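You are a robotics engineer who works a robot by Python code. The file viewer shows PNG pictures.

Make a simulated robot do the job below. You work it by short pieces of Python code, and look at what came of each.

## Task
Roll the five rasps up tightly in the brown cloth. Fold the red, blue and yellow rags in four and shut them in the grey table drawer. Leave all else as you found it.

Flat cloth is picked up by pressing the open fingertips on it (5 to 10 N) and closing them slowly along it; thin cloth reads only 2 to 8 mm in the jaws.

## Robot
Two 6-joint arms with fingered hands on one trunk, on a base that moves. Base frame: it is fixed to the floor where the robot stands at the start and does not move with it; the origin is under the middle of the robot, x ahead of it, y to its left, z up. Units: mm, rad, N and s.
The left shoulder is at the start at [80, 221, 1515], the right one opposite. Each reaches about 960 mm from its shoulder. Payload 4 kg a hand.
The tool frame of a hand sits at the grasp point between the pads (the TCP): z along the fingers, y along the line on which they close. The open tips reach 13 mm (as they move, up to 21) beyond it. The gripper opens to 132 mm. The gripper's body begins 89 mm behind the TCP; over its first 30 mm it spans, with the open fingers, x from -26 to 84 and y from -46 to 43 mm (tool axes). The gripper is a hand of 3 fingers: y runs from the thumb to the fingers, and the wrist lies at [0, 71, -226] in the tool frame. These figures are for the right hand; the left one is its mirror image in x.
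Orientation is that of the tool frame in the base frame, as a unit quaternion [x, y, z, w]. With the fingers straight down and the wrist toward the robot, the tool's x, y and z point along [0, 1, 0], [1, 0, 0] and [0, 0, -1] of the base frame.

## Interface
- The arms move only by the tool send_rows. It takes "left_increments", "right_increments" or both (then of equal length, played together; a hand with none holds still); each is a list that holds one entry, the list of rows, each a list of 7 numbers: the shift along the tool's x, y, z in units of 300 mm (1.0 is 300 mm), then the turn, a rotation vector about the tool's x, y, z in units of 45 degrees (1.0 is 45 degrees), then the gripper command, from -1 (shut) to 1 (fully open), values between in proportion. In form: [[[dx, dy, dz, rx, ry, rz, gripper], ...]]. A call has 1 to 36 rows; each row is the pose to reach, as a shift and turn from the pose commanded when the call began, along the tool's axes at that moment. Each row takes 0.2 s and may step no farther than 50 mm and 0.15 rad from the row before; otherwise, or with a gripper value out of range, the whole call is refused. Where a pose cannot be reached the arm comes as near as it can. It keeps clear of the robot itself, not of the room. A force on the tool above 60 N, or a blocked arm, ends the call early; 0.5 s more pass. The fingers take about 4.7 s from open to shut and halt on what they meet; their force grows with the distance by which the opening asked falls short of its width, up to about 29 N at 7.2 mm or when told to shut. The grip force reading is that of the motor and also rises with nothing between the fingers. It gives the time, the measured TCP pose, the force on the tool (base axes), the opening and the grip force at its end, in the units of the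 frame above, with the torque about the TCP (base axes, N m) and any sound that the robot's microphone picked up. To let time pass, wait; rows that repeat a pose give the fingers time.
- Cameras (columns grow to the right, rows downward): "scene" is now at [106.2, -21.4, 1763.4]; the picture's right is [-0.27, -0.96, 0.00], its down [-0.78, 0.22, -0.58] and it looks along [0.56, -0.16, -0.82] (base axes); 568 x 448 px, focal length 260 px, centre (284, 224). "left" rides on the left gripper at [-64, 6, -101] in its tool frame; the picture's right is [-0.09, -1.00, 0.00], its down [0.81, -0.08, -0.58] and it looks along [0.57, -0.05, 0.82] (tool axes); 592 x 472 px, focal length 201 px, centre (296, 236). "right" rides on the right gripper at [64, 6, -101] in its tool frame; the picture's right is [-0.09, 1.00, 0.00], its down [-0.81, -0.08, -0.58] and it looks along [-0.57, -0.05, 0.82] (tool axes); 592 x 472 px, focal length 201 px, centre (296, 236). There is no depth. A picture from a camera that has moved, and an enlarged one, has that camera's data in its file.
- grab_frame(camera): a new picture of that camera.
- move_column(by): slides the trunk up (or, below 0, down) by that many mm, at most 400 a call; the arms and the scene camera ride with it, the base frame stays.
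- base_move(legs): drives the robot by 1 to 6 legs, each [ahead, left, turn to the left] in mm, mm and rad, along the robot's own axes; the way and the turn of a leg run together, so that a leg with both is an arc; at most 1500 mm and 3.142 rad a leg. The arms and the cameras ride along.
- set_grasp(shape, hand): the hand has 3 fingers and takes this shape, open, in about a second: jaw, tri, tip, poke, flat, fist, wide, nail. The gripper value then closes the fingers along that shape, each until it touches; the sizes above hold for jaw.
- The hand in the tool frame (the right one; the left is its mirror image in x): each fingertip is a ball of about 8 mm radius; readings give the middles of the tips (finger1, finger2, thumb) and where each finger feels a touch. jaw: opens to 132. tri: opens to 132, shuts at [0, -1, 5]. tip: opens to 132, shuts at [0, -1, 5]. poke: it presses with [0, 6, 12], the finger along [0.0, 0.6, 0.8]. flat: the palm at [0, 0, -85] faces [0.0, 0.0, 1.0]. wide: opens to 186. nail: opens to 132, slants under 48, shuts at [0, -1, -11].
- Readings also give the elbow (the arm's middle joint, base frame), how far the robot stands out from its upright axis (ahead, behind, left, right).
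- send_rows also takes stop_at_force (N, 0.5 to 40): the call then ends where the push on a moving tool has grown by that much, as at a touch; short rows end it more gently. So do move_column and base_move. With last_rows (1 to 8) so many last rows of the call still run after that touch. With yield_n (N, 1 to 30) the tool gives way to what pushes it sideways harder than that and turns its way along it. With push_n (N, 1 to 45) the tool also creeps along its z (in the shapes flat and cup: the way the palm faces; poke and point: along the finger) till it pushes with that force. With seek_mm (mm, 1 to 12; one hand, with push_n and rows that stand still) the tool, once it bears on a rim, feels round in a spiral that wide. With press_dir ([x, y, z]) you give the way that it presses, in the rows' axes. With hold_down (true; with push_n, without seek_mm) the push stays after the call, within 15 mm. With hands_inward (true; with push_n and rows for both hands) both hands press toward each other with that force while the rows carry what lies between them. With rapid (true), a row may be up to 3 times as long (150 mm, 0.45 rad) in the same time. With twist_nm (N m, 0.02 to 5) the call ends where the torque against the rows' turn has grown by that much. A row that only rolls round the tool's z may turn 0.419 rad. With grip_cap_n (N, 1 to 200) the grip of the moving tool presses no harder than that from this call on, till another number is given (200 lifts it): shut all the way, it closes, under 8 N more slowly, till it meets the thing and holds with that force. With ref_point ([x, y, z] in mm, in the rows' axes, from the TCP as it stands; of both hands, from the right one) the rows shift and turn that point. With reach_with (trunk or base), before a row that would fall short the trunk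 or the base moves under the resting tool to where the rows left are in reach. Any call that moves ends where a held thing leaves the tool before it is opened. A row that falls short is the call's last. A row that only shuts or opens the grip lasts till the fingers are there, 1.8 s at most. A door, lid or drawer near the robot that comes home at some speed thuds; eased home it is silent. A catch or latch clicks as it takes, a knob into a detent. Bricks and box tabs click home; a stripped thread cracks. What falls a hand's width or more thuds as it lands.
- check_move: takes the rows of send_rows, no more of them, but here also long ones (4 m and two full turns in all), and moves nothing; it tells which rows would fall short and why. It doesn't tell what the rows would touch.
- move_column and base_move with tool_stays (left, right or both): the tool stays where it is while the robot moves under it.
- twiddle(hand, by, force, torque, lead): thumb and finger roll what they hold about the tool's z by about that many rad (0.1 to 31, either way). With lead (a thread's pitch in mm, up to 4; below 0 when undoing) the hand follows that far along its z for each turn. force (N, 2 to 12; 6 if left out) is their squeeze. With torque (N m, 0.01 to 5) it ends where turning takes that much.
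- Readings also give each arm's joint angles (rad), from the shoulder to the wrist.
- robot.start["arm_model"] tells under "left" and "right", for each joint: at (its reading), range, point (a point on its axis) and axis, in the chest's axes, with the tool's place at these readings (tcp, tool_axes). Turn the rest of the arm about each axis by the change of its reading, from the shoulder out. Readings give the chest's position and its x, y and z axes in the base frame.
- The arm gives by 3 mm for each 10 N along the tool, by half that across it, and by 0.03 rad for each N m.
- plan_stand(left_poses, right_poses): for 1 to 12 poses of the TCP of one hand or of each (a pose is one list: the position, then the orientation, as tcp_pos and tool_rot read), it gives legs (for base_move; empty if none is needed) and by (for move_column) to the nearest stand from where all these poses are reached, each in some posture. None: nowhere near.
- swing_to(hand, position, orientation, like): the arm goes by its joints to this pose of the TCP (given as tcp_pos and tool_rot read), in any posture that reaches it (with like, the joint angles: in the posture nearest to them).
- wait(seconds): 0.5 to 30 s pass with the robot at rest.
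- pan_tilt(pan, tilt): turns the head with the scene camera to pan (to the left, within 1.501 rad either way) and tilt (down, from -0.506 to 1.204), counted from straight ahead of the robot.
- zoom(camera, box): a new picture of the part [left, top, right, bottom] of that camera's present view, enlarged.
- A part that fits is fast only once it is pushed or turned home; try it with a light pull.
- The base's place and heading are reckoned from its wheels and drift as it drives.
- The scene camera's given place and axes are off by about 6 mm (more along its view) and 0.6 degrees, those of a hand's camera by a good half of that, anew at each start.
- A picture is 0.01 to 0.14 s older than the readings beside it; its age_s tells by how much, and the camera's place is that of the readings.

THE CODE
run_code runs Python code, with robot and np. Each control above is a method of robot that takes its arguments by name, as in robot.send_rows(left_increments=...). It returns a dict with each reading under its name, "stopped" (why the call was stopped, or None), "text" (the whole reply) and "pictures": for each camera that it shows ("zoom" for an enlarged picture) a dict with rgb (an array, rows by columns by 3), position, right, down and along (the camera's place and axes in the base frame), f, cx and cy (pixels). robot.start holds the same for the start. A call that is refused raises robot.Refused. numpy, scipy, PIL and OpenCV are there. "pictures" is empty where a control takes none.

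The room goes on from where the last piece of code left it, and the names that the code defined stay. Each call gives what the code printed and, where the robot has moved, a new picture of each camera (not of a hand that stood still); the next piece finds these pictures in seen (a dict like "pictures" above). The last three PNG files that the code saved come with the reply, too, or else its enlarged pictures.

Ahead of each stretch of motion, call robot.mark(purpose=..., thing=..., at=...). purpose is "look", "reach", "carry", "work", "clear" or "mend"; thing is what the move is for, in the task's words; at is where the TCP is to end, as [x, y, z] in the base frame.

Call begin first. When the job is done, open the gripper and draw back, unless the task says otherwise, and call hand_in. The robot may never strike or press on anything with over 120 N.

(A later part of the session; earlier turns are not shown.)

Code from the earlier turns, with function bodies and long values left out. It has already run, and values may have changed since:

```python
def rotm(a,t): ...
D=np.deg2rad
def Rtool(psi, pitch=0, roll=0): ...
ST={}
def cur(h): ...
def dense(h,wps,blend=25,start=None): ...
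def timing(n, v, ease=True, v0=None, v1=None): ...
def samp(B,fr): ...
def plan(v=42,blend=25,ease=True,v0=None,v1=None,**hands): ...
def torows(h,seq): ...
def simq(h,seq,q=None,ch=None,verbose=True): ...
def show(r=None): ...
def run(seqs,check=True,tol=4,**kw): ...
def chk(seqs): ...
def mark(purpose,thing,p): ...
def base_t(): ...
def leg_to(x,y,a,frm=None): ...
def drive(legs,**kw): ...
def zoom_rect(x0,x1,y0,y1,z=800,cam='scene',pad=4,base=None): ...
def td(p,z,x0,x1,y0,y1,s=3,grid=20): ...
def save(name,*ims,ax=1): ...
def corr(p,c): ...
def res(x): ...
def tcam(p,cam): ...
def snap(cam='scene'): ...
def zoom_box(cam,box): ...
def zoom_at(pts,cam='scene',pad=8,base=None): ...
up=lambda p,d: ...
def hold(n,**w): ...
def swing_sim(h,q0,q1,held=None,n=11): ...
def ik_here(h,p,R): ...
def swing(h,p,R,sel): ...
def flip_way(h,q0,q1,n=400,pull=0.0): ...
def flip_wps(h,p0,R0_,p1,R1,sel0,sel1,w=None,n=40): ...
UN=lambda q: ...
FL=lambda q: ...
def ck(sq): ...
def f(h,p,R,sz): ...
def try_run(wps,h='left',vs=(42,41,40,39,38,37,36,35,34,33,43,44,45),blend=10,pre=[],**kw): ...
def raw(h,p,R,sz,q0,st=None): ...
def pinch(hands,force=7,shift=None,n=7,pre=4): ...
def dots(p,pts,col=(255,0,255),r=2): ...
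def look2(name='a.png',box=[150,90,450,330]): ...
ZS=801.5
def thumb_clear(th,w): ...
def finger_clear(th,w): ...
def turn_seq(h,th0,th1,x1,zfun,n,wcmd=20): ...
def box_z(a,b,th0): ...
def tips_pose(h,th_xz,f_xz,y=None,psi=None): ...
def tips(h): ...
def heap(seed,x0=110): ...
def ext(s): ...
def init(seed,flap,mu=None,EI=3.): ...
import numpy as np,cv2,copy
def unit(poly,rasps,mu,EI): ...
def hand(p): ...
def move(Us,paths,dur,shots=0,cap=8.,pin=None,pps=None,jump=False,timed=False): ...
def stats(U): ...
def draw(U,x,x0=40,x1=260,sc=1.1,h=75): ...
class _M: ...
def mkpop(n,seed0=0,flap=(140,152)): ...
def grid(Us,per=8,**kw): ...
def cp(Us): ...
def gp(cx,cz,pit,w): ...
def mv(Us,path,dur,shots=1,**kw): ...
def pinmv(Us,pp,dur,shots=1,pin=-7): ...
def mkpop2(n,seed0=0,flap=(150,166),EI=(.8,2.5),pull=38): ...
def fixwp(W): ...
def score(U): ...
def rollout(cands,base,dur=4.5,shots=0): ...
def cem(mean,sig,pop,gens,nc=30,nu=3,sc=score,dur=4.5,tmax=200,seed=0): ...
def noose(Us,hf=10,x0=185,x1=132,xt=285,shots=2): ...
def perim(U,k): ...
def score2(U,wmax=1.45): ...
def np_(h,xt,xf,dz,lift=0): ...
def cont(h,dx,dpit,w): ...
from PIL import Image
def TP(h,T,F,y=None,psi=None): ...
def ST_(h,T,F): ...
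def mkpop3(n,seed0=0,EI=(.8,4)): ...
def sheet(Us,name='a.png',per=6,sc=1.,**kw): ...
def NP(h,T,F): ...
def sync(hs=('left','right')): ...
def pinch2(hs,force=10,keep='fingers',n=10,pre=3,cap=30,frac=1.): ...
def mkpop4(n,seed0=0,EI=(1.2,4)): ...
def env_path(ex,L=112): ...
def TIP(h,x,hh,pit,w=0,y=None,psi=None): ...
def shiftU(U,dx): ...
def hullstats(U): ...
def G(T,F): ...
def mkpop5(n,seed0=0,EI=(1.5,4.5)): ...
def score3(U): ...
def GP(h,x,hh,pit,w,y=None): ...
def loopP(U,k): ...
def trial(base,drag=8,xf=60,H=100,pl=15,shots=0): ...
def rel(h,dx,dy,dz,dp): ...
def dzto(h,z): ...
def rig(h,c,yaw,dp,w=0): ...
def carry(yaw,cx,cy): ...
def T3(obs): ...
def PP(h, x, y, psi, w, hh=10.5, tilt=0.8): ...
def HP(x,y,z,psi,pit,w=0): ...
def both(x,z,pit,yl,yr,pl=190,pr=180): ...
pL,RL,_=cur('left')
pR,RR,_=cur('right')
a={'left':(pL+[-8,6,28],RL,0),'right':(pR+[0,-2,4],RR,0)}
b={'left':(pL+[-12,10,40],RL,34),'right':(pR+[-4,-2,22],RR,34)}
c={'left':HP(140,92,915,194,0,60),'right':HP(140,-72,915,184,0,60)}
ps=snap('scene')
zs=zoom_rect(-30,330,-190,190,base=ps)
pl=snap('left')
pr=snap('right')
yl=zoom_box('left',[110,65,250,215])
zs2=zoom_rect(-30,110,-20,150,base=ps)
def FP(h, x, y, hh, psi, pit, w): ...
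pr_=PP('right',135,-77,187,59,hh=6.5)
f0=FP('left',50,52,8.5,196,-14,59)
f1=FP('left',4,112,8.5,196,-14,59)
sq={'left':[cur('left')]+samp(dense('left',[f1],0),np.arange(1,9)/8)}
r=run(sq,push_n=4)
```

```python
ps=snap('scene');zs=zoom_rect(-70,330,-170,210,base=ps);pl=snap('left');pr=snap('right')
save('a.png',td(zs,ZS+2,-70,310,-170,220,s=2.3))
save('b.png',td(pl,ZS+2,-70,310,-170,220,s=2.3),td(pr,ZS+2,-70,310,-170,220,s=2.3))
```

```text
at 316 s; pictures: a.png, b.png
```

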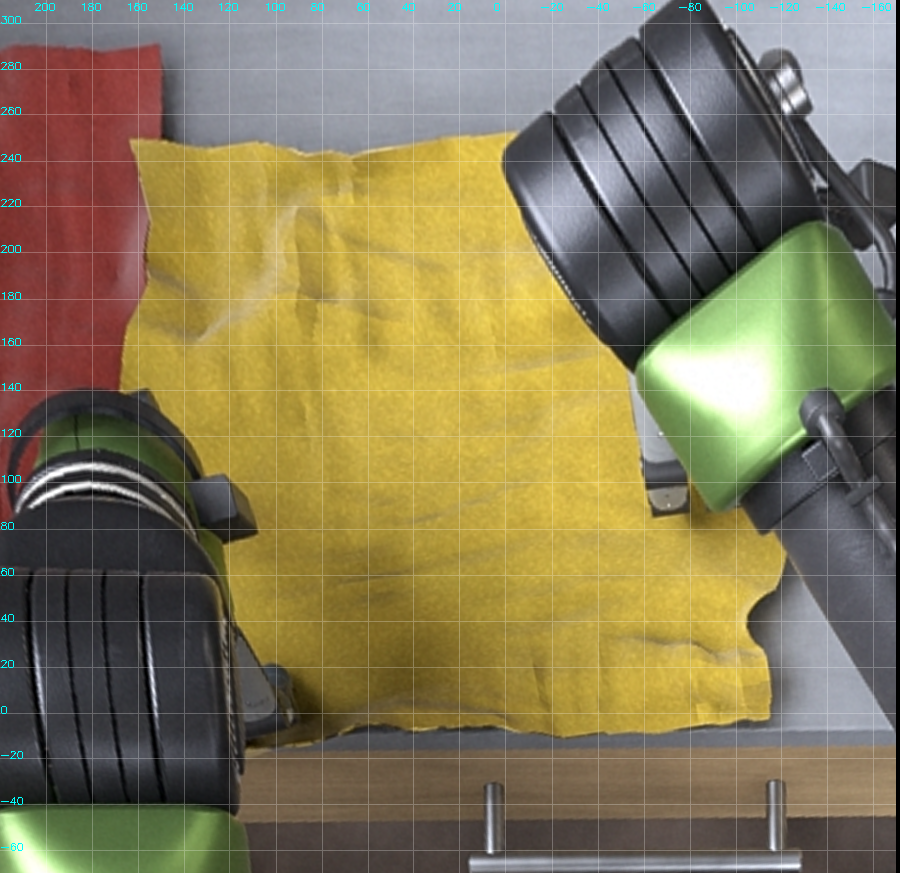

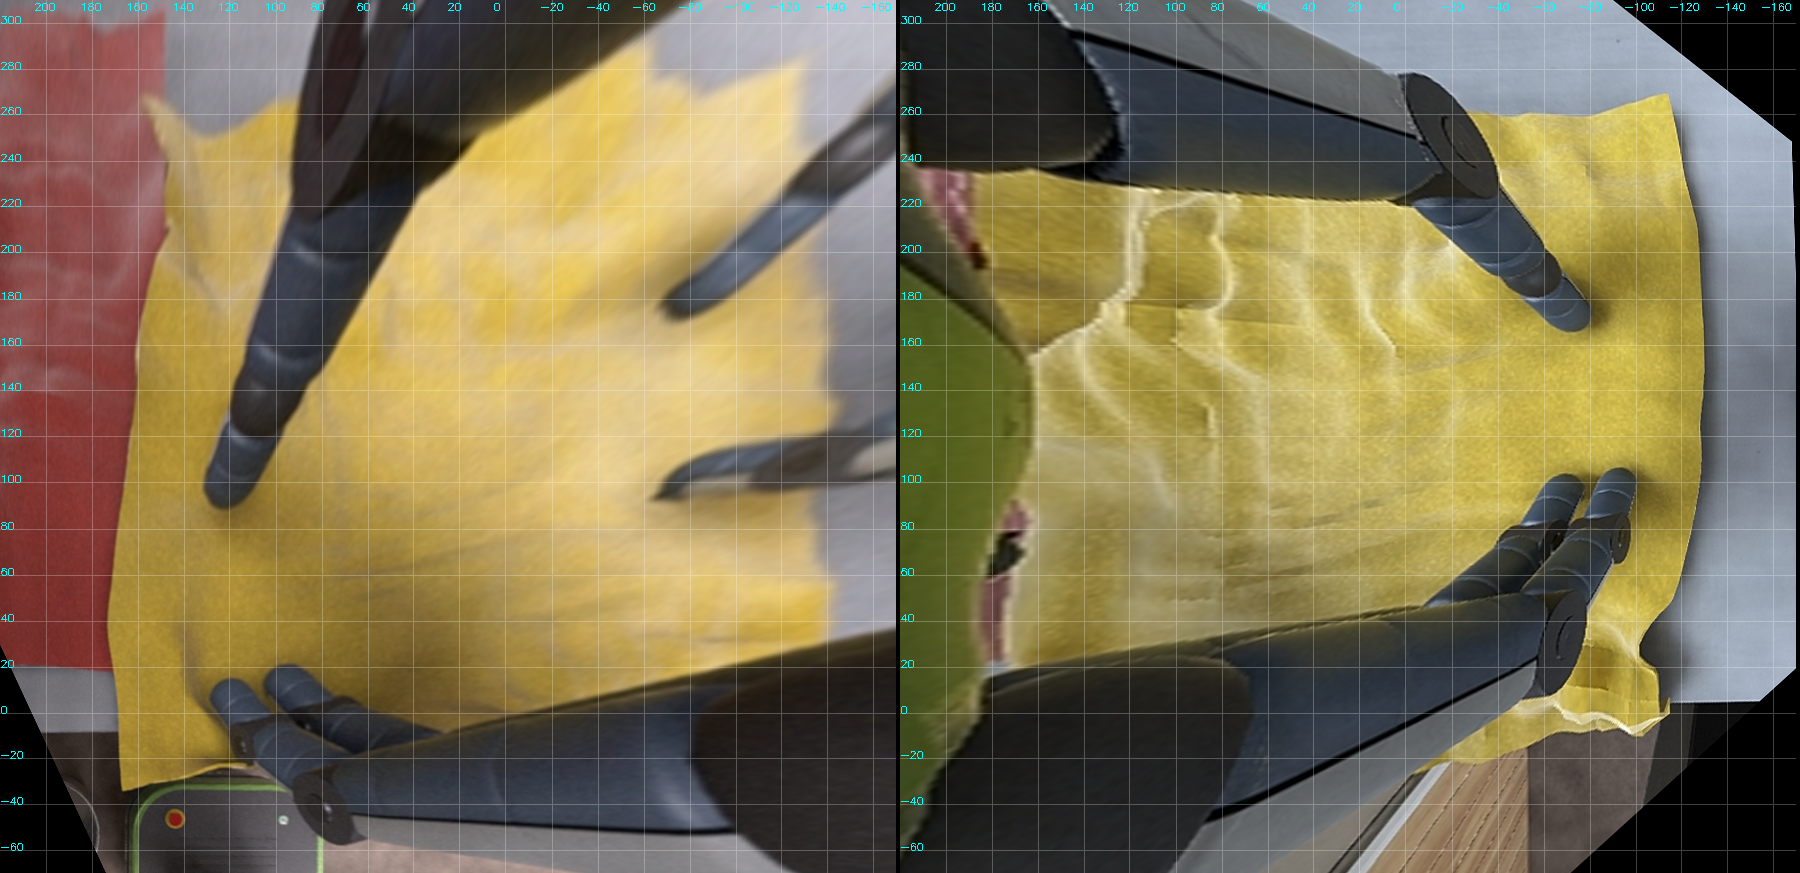

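```python
sync()
for psi in(188,190,192):print(psi,[np.round(q,2).tolist() for q in ik_here('left',*PP('left',114,98,psi,59)[:2])])
tl=PP('left',114,98,191,59);tr=PP('right',121,-70,183,59)
pL,RL,_=cur('left');pR,RR,_=cur('right')
W={'left':[(up(pL,22),RL,59),(up(tl[0],24),tl[1],59),tl],'right':[(up(pR,12),RR,59),(up(tr[0],10),tr[1],59),tr]}
sq=plan(**W,v=24,blend=10,v0=8,v1=4)
for h in sq: simq(h,sq[h])
t=ck(sq);print(t)
if 'every' in t:
    mark('reach','yellow rag, middle line',tr[0])
    r=run(sq);show(r);print(tips('left')-[0,0,ZS],tips('right')-[0,0,ZS])
    ps=snap('scene');zs=zoom_rect(-70,330,-170,210,base=ps);pl=snap('left');pr=snap('right')
    save('b.png',td(pl,ZS+2,-70,310,-170,220,s=2.3),td(pr,ZS+2,-70,310,-170,220,s=2.3))
    save('a.png',td(zs,ZS+2,-70,310,-170,220,s=2.3))
```

```text
188 []
190 [[0.01, -0.05, 2.01, -0.11, -1.29, -2.98]]
192 [[0.0, -0.05, 2.01, -0.14, -1.29, -2.94]]
  left: rows 9 err 0.1 margins [1.85 0.74 0.26 2.61 0.66 0.04] maxdq 0.10 elbowz 947 qend [ 0.01 -0.05  2.01 -0.12 -1.29 -2.96]
  right: rows 9 err 0.1 margins [1.19 1.38 0.87 2.48 0.66 0.36] maxdq 0.03 elbowz 967 qend [-0.68  0.22  1.68 -0.39 -1.34 -2.54]
every row is in reach
  left: rows 9 err 0.1 margins [1.85 0.74 0.26 2.61 0.66 0.04] maxdq 0.10 elbowz 947 qend [ 0.01 -0.05  2.01 -0.12 -1.29 -2.96]
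  right: rows 9 err 0.1 margins [1.19 1.38 0.87 2.48 0.66 0.36] maxdq 0.03 elbowz 967 qend [-0.68  0.22  1.68 -0.39 -1.34 -2.54]
left: p [113.2  98.9 815.9] z [-0.01  0.   -1.  ] psi -169.4 w 59.2 gf 0.0 F [ 0.4 -0.4  0.7] dcmd [-0.4  1.  -0.7]
right: p [121.  -70.1 816.8] z [-0.01 -0.   -1.  ] psi -177.1 w 59.4 gf 0.1 F [0.7 0.5 1.1] dcmd [ 0.4 -0.1  0.2]
t 318.0 stopped None
   | left joints allow a turn about the tool's z of: [0.0, -1.396]
   | right joints allow a turn about the tool's z of: [1.222, -0.349]
   | stops so far: 1
[[ 73.7 103.5  10.6]
 [ 78.4  80.3   8.6]
 [151.5 106.   10.8]] [[ 84.8 -83.6  10.8]
 [ 82.2 -59.8  10.6]
 [159.4 -67.7  10.4]]
at 318 s; pictures: scene, right, left, b.png, a.png
```

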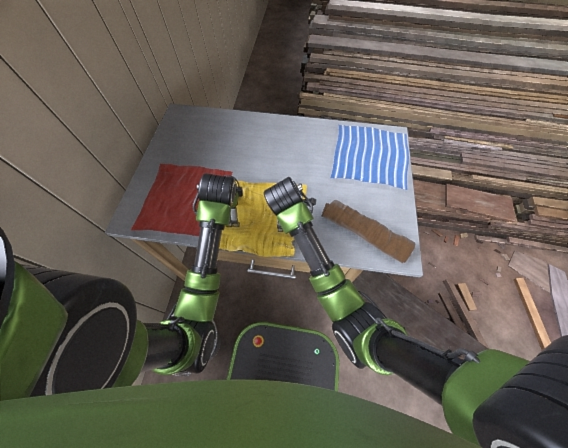

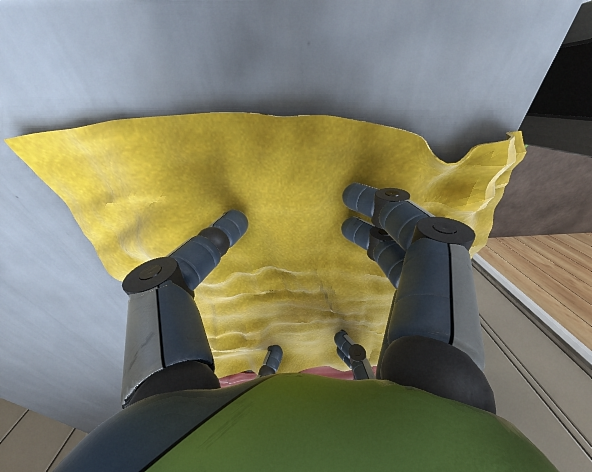

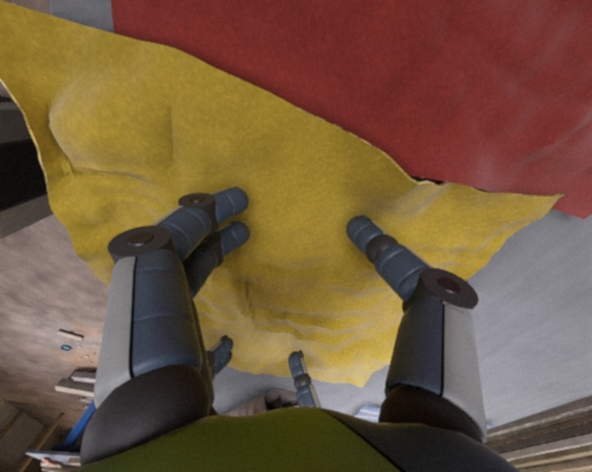

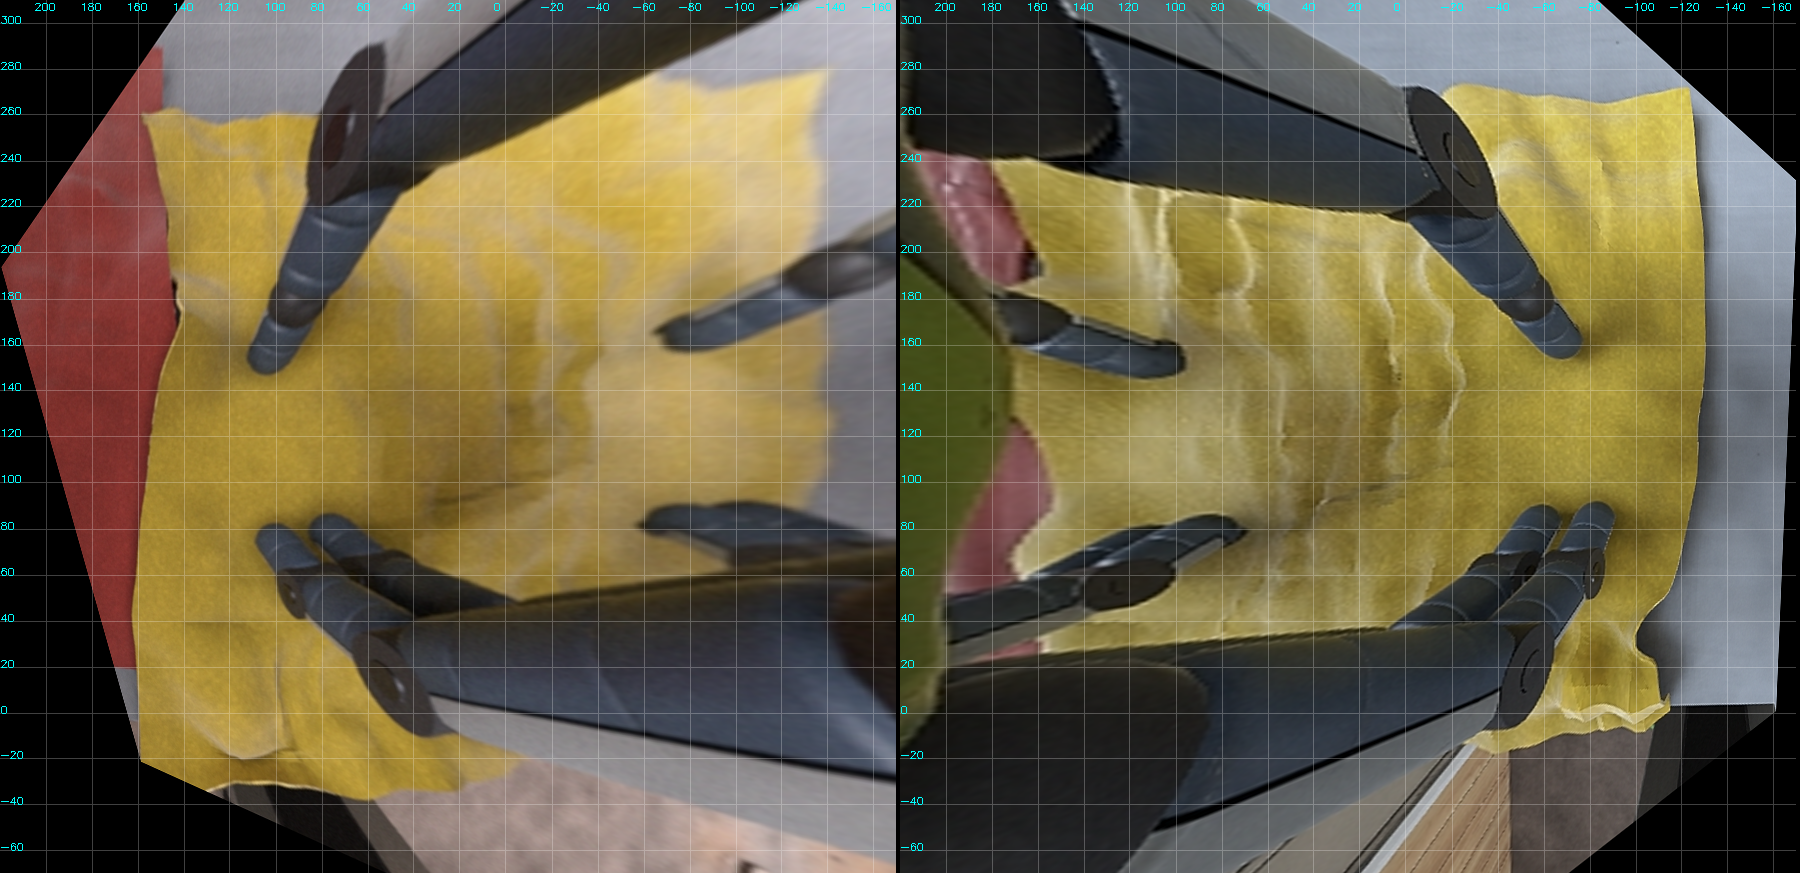

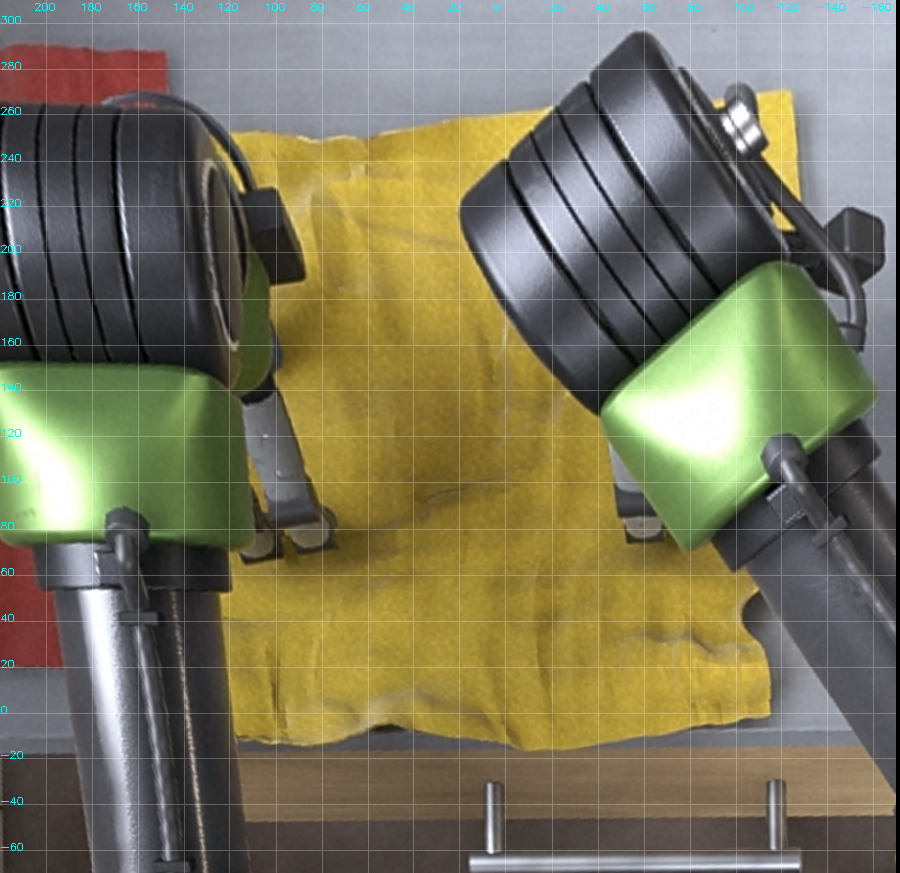

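```python
mark('work','fold the yellow rag in half',cur('right')[0]+np.array([90,-20,135]))
r=pinch2(('left','right'),force=9,keep='mid',n=11,pre=2)
okp=all(5<ST[h+'_grip_width']<20 for h in('left','right'))
a_=zoom_box('left',[150,60,450,360]);b_=zoom_box('right',[150,60,450,360]);save('b.png',a_['rgb'],b_['rgb'])
```

```text
left: p [113.4  98.5 812.2] z [-0.01  0.01 -1.  ] psi -169.4 w 11.3 gf 28.8 F [ 0.4 -0.3  8.3] dcmd [ 0.1 -0.   2.5]
right: p [121.  -70.5 811.4] z [-0.01 -0.   -1.  ] psi -177.1 w 9.5 gf 28.9 F [1.  0.5 7.2] dcmd [0.2 0.1 2.2]
t 324.9 stopped None
   | left_mean force: [-0.07, -0.1, 8.27]
   | right_mean force: [0.63, 0.14, 8.02]
   | left joints allow a turn about the tool's z of: [0.0, -1.396]
   | right joints allow a turn about the tool's z of: [1.222, -0.349]
   | stops so far: 1
at 325 s; pictures: scene, right, left, b.png
```

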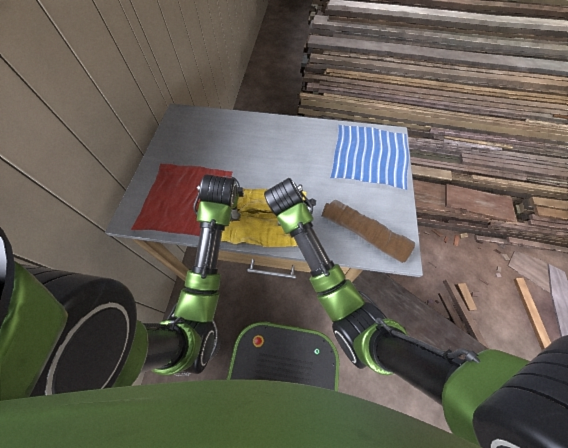

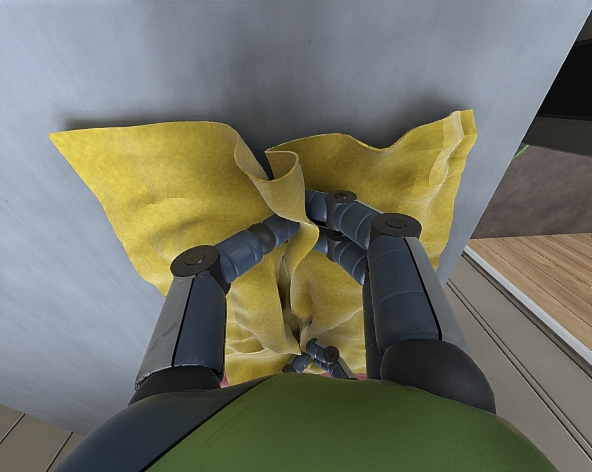

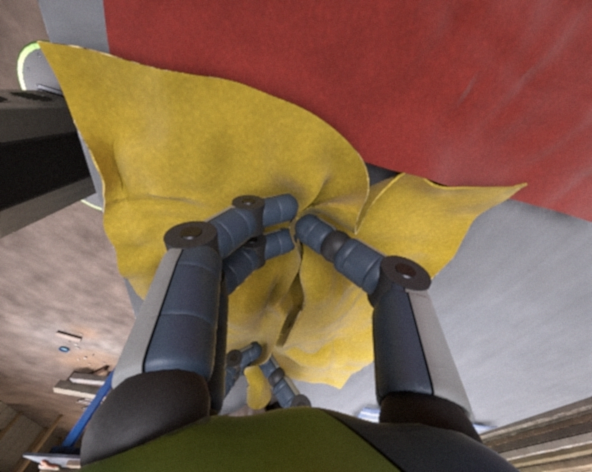

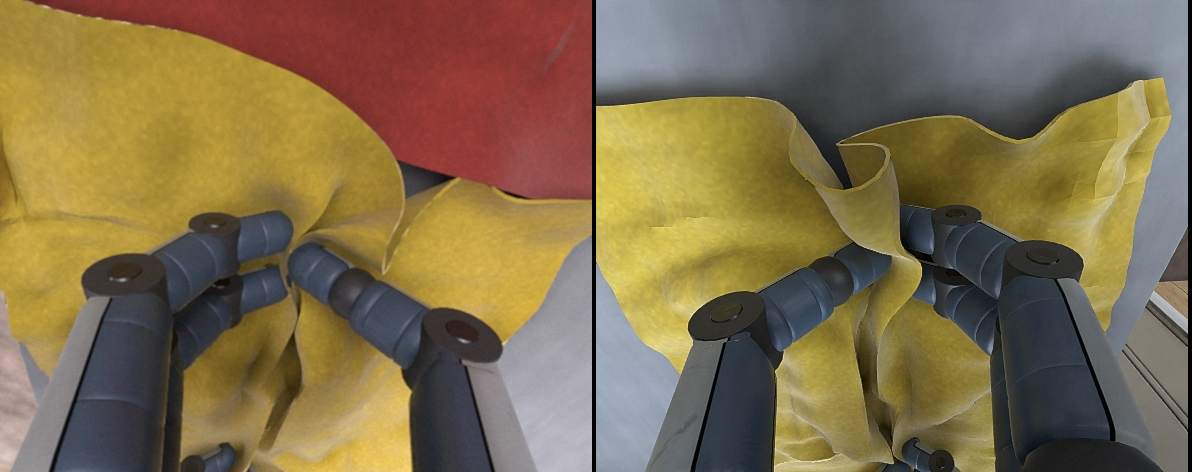

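```python
a_=zoom_box('left',[255,175,385,285]);b_=zoom_box('right',[260,310,350,385]);save('b.png',a_['rgb'],b_['rgb'])
ps=snap('scene');zs=zoom_rect(-30,290,-170,210,base=ps)
save('a.png',td(zs,ZS+2,-30,290,-170,220,s=2.6))
print(tips('left')-[0,0,ZS],tips('right')-[0,0,ZS])
```

```text
[[102.1 108.5   7.9]
 [107.7  84.8   9. ]
 [119.2  98.9  10.2]] [[114.5 -82.6   8.3]
 [113.  -59.    7.9]
 [125.4 -70.4   9.4]]
at 325 s; pictures: b.png, a.png
```

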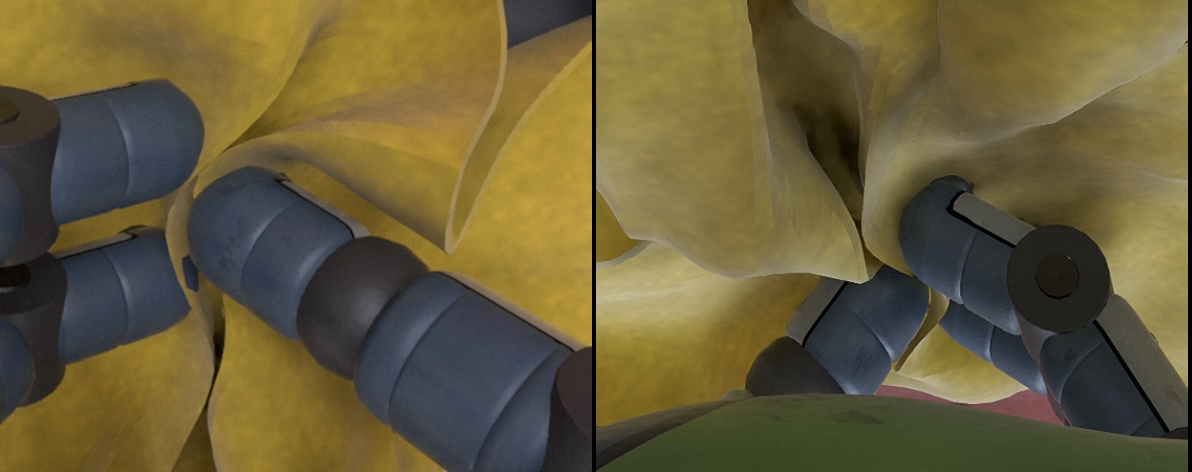

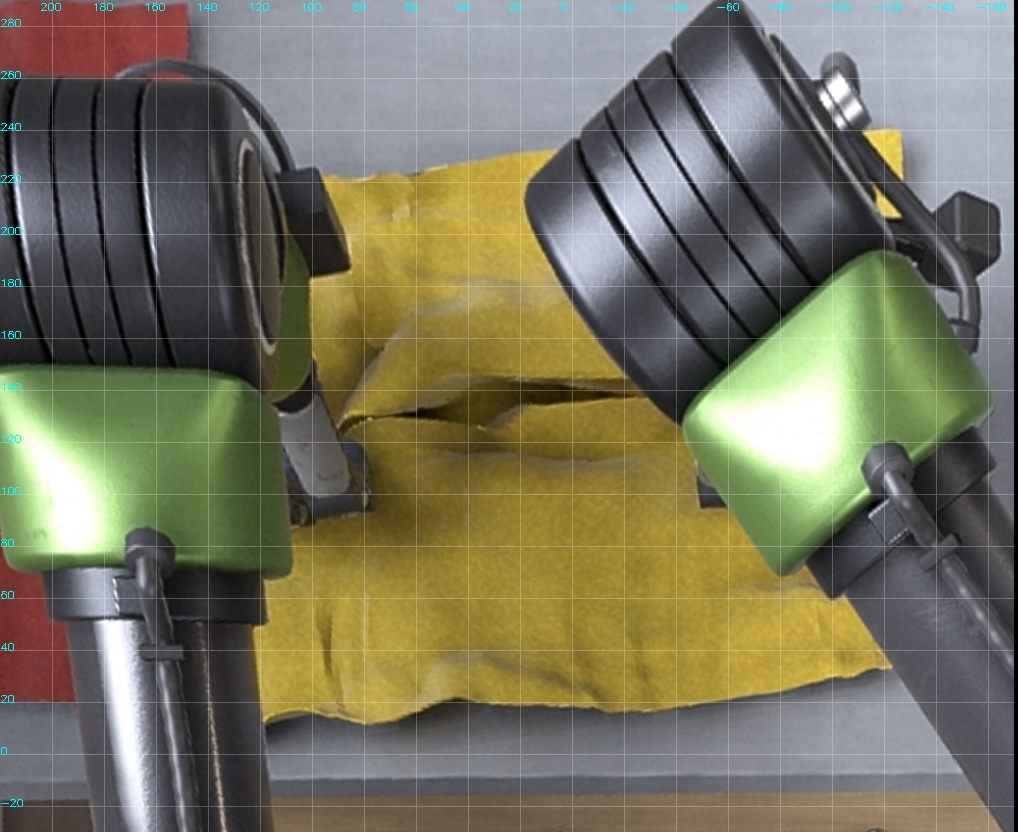

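```python
pL,RL,_=cur('left');pR,RR,_=cur('right')
sp=np.linalg.norm((pL-pR)[:2]);print(sp)
YL,YR=75,75-sp-2
W={'left':[(up(pL,40),RL,0),HP(150,88,905,189,-6),HP(225,YL,950,188,-14)],
   'right':[(up(pR,40),RR,0),HP(154,88-sp-1,905,181,-6),HP(225,YR,950,180,-14)]}
sq=plan(**W,v=26,blend=22,v0=6)
for h in sq: simq(h,sq[h])
print(ck(sq))
r=run(sq);show(r)
a_=zoom_box('left',[120,20,480,380]);b_=zoom_box('right',[120,20,480,380]);save('b.png',a_['rgb'],b_['rgb'])
ps=snap('scene');save('a.png',zoom_box('scene',[190,130,340,250])['rgb'])
```

```text
169.24469973701247
  left: rows 11 err 0.0 margins [1.82 1.1  0.44 2.73 0.61 0.01] maxdq 0.05 elbowz 947 qend [-0.04  0.21  2.04 -0.13 -1.32 -2.98]
  right: rows 11 err 0.0 margins [1.19 1.38 0.74 2.39 0.57 0.34] maxdq 0.04 elbowz 967 qend [-0.57  0.39  1.78 -0.47 -1.34 -2.66]
every row is in reach
  left: rows 11 err 0.0 margins [1.82 1.1  0.44 2.73 0.61 0.01] maxdq 0.05 elbowz 947 qend [-0.04  0.21  2.04 -0.13 -1.32 -2.98]
  right: rows 11 err 0.0 margins [1.19 1.38 0.74 2.39 0.57 0.34] maxdq 0.04 elbowz 967 qend [-0.57  0.39  1.78 -0.47 -1.34 -2.66]
left: p [224.8  75.4 947.7] z [ 0.24 -0.   -0.97] psi -171.6 w 8.8 gf 29.1 F [-0.9 -0.2  0.3] dcmd [-0.2  0.4 -2.3]
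right: p [225.1 -95.7 948.5] z [ 0.25  0.   -0.97] psi -179.7 w 9.0 gf 29.0 F [0.1 1.3 0.2] dcmd [ 0.1  0.5 -1.5]
t 327.6 stopped None
   | left joints allow a turn about the tool's z of: [0.0, -1.396]
   | right joints allow a turn about the tool's z of: [1.222, -0.175]
   | stops so far: 1
at 329 s; pictures: scene, right, left, b.png, a.png
```

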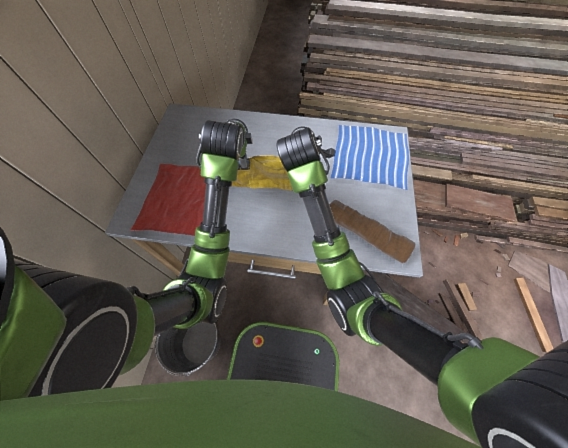

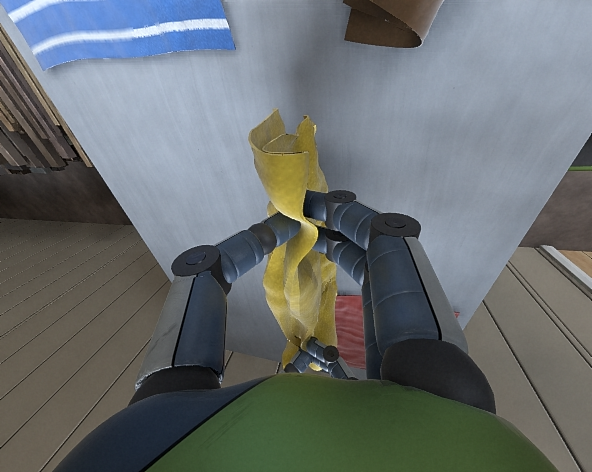

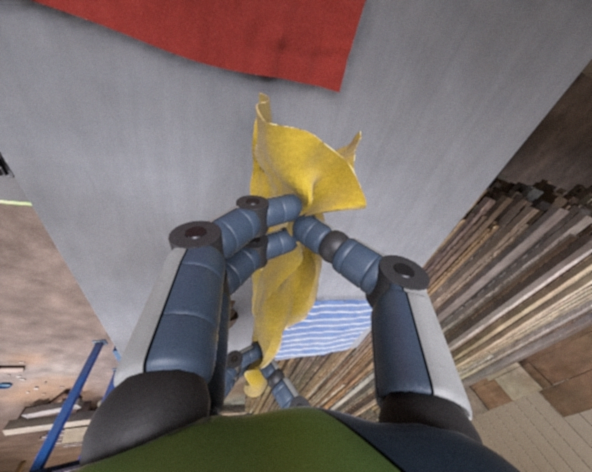

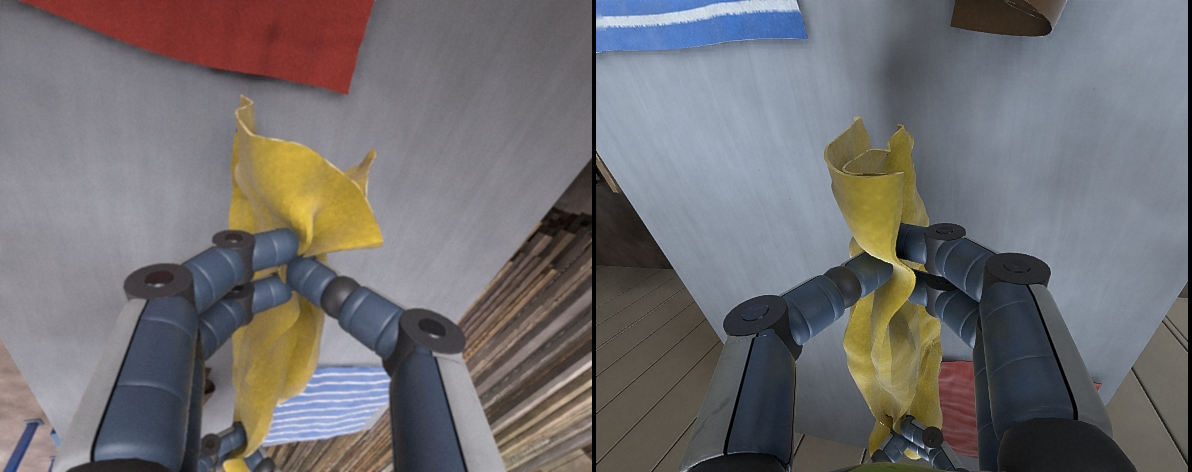

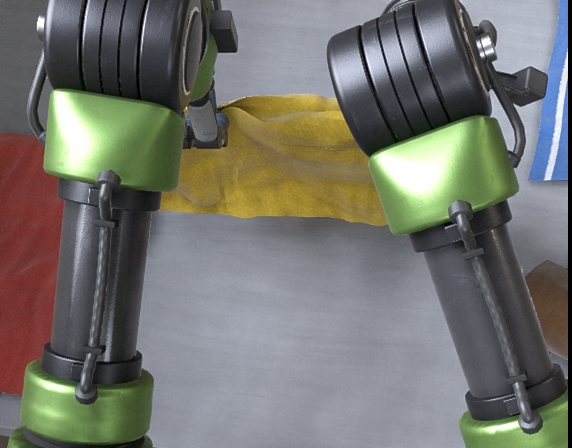

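```python
def both2(x,z,pit,yl,yr,pl=188,pr=180): return {'left':HP(x,yl,z,pl,pit),'right':HP(x,yr,z,pr,pit)}
K=[both2(205,932,-16,73,-99),both2(150,892,-22,71,-102),both2(100,843,-30,70,-104),both2(72,823,-36,70,-104)]
W={h:[k[h] for k in K] for h in('left','right')}
sq=plan(**W,v=20,blend=14,v0=8,v1=5)
for h in sq: simq(h,sq[h])
print(ck(sq))
mark('work','fold the yellow rag in half',W['right'][-1][0])
r=run(sq);show(r)
ps=snap('scene');zs=zoom_rect(20,260,-190,170,base=ps)
save('a.png',td(zs,ZS+4,20,270,-200,180,s=2.8))
a_=zoom_box('left',[160,20,520,380]);b_=zoom_box('right',[80,20,440,380]);save('b.png',a_['rgb'],b_['rgb'])
```

```text
left: rows 13 err 0.0 margins [1.74 0.62 0.35 2.25 0.7  0.03] maxdq 0.12 elbowz 946 qend [-0.13 -0.54  2.17 -0.61 -0.38 -2.43]
  right: rows 13 err 0.1 margins [0.92 0.97 0.61 1.69 0.68 0.35] maxdq 0.11 elbowz 947 qend [-0.95 -0.18  1.91 -1.18 -1.02 -1.92]
every row is in reach
  left: rows 13 err 0.0 margins [1.74 0.62 0.35 2.25 0.7  0.03] maxdq 0.12 elbowz 946 qend [-0.13 -0.54  2.17 -0.61 -0.38 -2.43]
  right: rows 13 err 0.1 margins [0.92 0.97 0.61 1.69 0.68 0.35] maxdq 0.11 elbowz 947 qend [-0.95 -0.18  1.91 -1.18 -1.02 -1.92]
left: p [ 71.4  69.3 821.8] z [ 0.58  0.   -0.81] psi -170.0 w 8.6 gf 28.8 F [-1.3  0.5  1.7] dcmd [-0.6 -0.7 -1.2]
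right: p [  71.6 -104.4  821.6] z [ 0.59  0.   -0.81] psi -179.8 w 8.8 gf 29.4 F [0.6 2.1 2.1] dcmd [-0.4 -0.4 -1.4]
t 331.6 stopped None
   | left joints allow a turn about the tool's z of: [0.0, -2.618]
   | right joints allow a turn about the tool's z of: [1.571, -0.698]
   | stops so far: 1
at 332 s; pictures: scene, right, left, a.png, b.png
```

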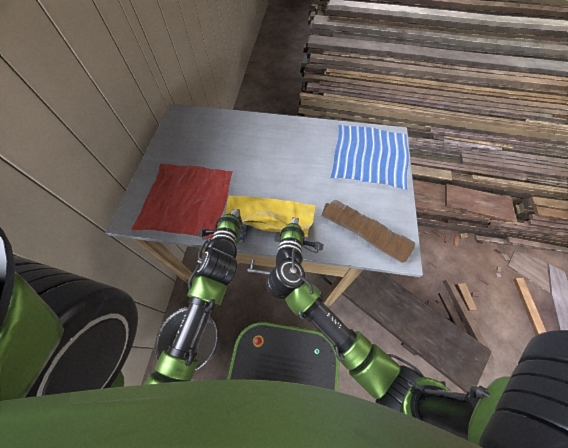

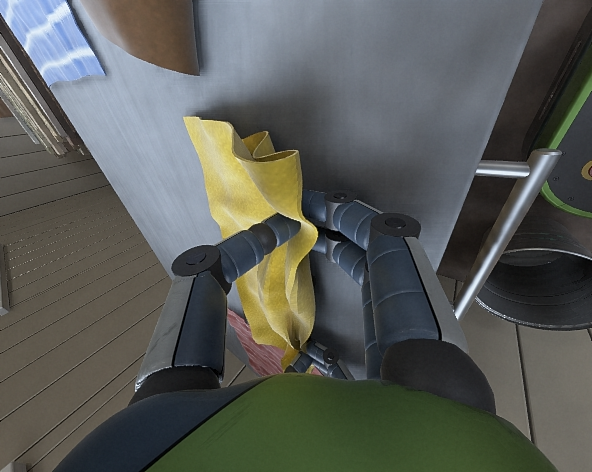

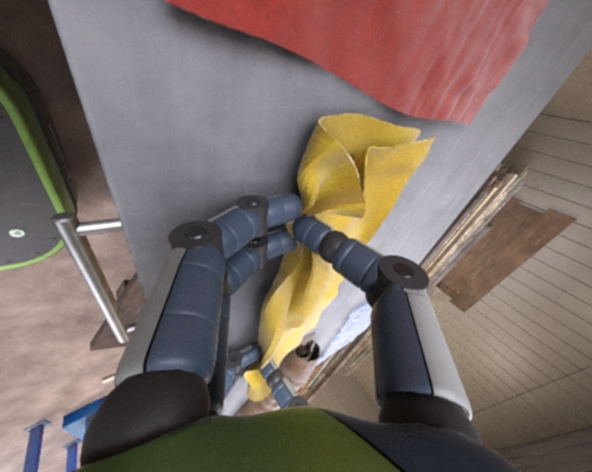

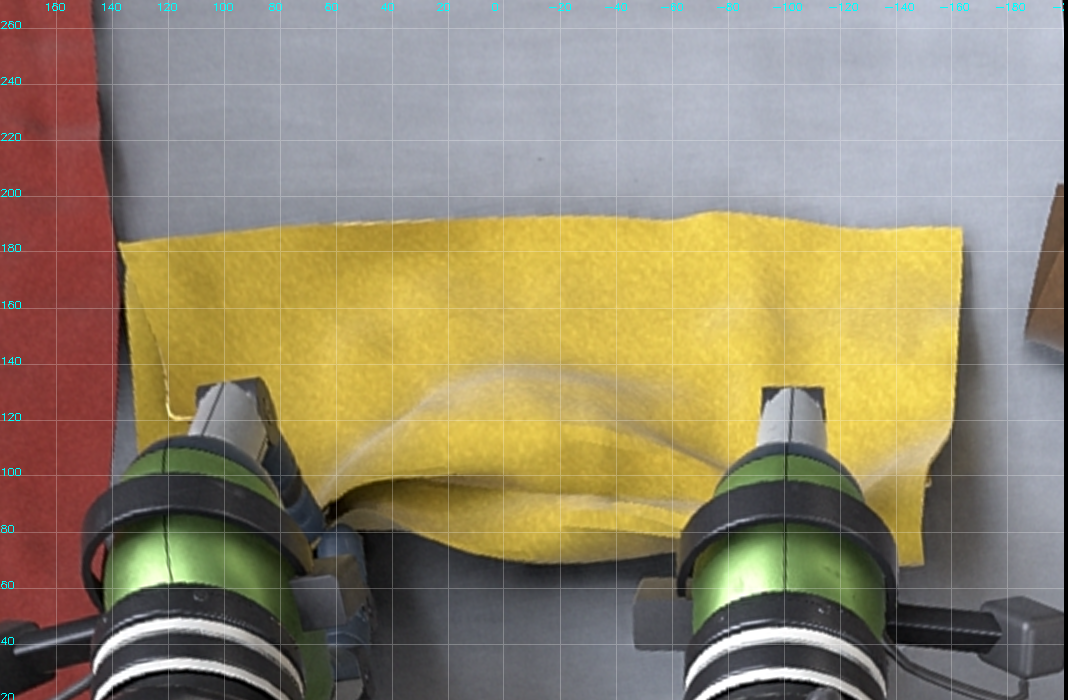

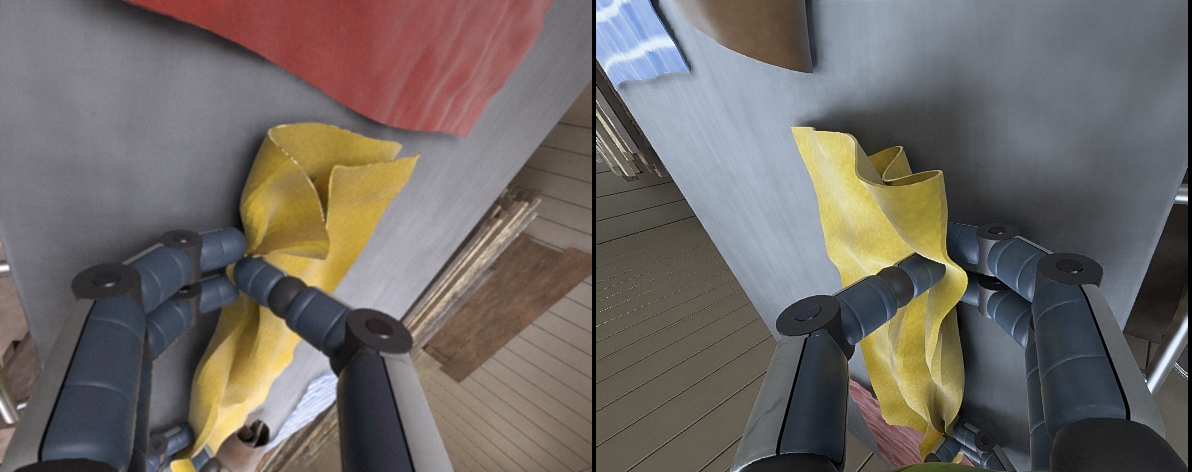

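```python
pl=snap('left');pr=snap('right')
hl=zoom_box('left',[30,190,170,360]);hr=zoom_box('right',[440,130,592,340])
save('b.png',hl['rgb'],hr['rgb'])
print(pl['position'],pr['position'])
print({k:v for k,v in ST.items() if 'stand' in k or 'trunk' in k or 'elbow' in k})
print(robot.start['arm_model']['left'])
save('a.png',np.array(Image.fromarray(zoom_box('scene',[140,220,440,448])['rgb']).resize((1136,896),Image.LANCZOS)))
```

```text
[  0.64 132.62 894.49] [   6.23 -169.34  901.97]
{'left_elbow': [392.1, -88.0, 982.0], 'right_elbow': [478.0, -587.0, 948.0], 'trunk travel left (down, up)': [-576.0, 264.0], 'stands out': [480.0, 290.0, 300.0, 320.0]}
{'at': [-0.45413, -0.00401, 0.0, 1.34059, 0.30997, -1.96367, 0.48031], 'range': [[-1.8675, 1.8675], [-1.15192, 2.16421], [0.0, 0.0], [0.03491, 2.56563], [-2.86234, 2.86234], [-2.00713, 2.00713], [-3.00197, 3.00197]], 'point': [[77.2, 221.5, 103.8], [77.4, 221.5, 0.2], [77.2, 221.6, -112.3], [110.8, 205.3, -374.9], [198.6, 162.5, -437.0], [402.0, 63.2, -490.6], [357.2, 63.2, -544.4]], 'axis': [[-0.0017, 0.0004, 1.0], [-0.4386, -0.8987, -0.0004], [0.0, 0.0, 0.0], [-0.4386, -0.8987, -0.0004], [-0.8745, 0.4268, 0.2304], [-0.3546, -0.8868, 0.2964], [0.6404, 0.0006, 0.768]], 'slides': [False, False, False, False, False, False, False], 'tcp': [332.0, 63.1, -716.5], 'tool_axes': [[-0.0003, 1.0, -0.0006], [1.0, 0.0003, 0.0031], [0.0031, -0.0006, -1.0]]}
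at 332 s; pictures: b.png, a.png
```

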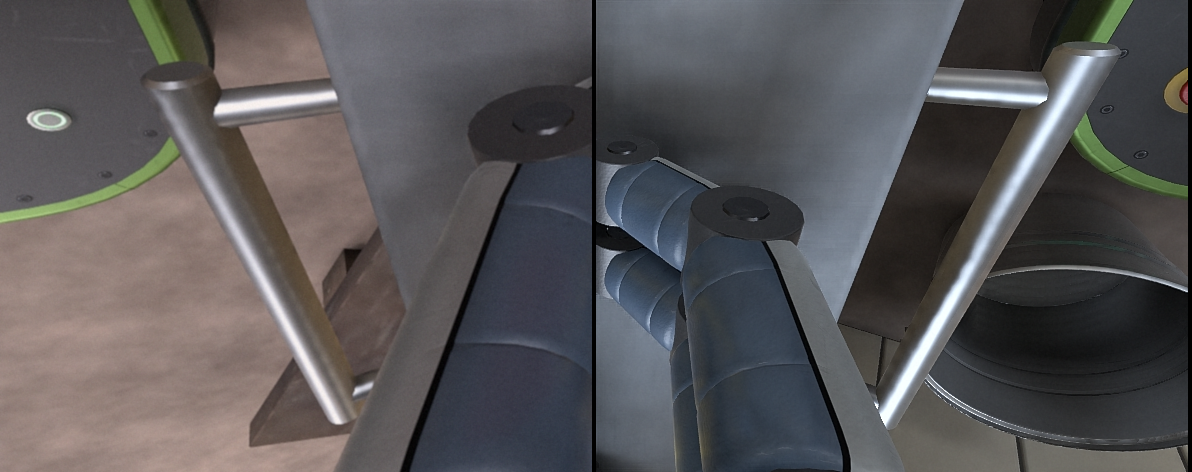

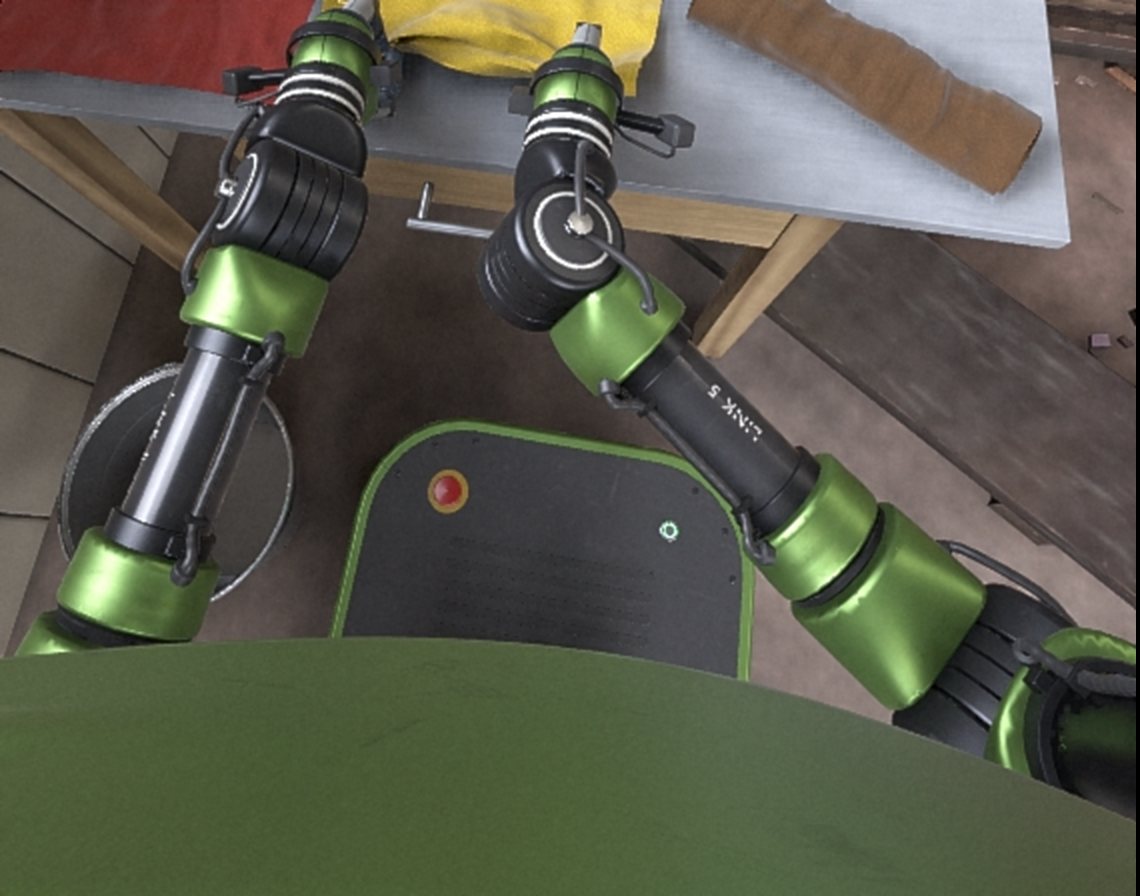

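```python
ps=snap('scene')
save('a.png',np.array(Image.fromarray(ps['rgb']).resize((1136,896))))
z=zoom_rect(-100,450,-300,450,800,base=ps)
save('b.png',td(z,803,-100,450,-300,450,s=2,grid=50))
print(cur('left'),cur('right'),base_t())
```

```text
(array([ 72.,  70., 823.]), array([[ 0.11, -0.8 ,  0.59],
       [-0.99, -0.14,  0.  ],
       [ 0.08, -0.58, -0.81]]), 0.0) (array([  72., -104.,  823.]), array([[ 0.  , -0.81,  0.59],
       [-1.  ,  0.  , -0.  ],
       [ 0.  , -0.59, -0.81]]), 0.0) (np.float64(-381.63093902252007), np.float64(-139.04499944599544), np.float64(-0.0009587161059924354))
at 332 s; pictures: a.png, b.png
```

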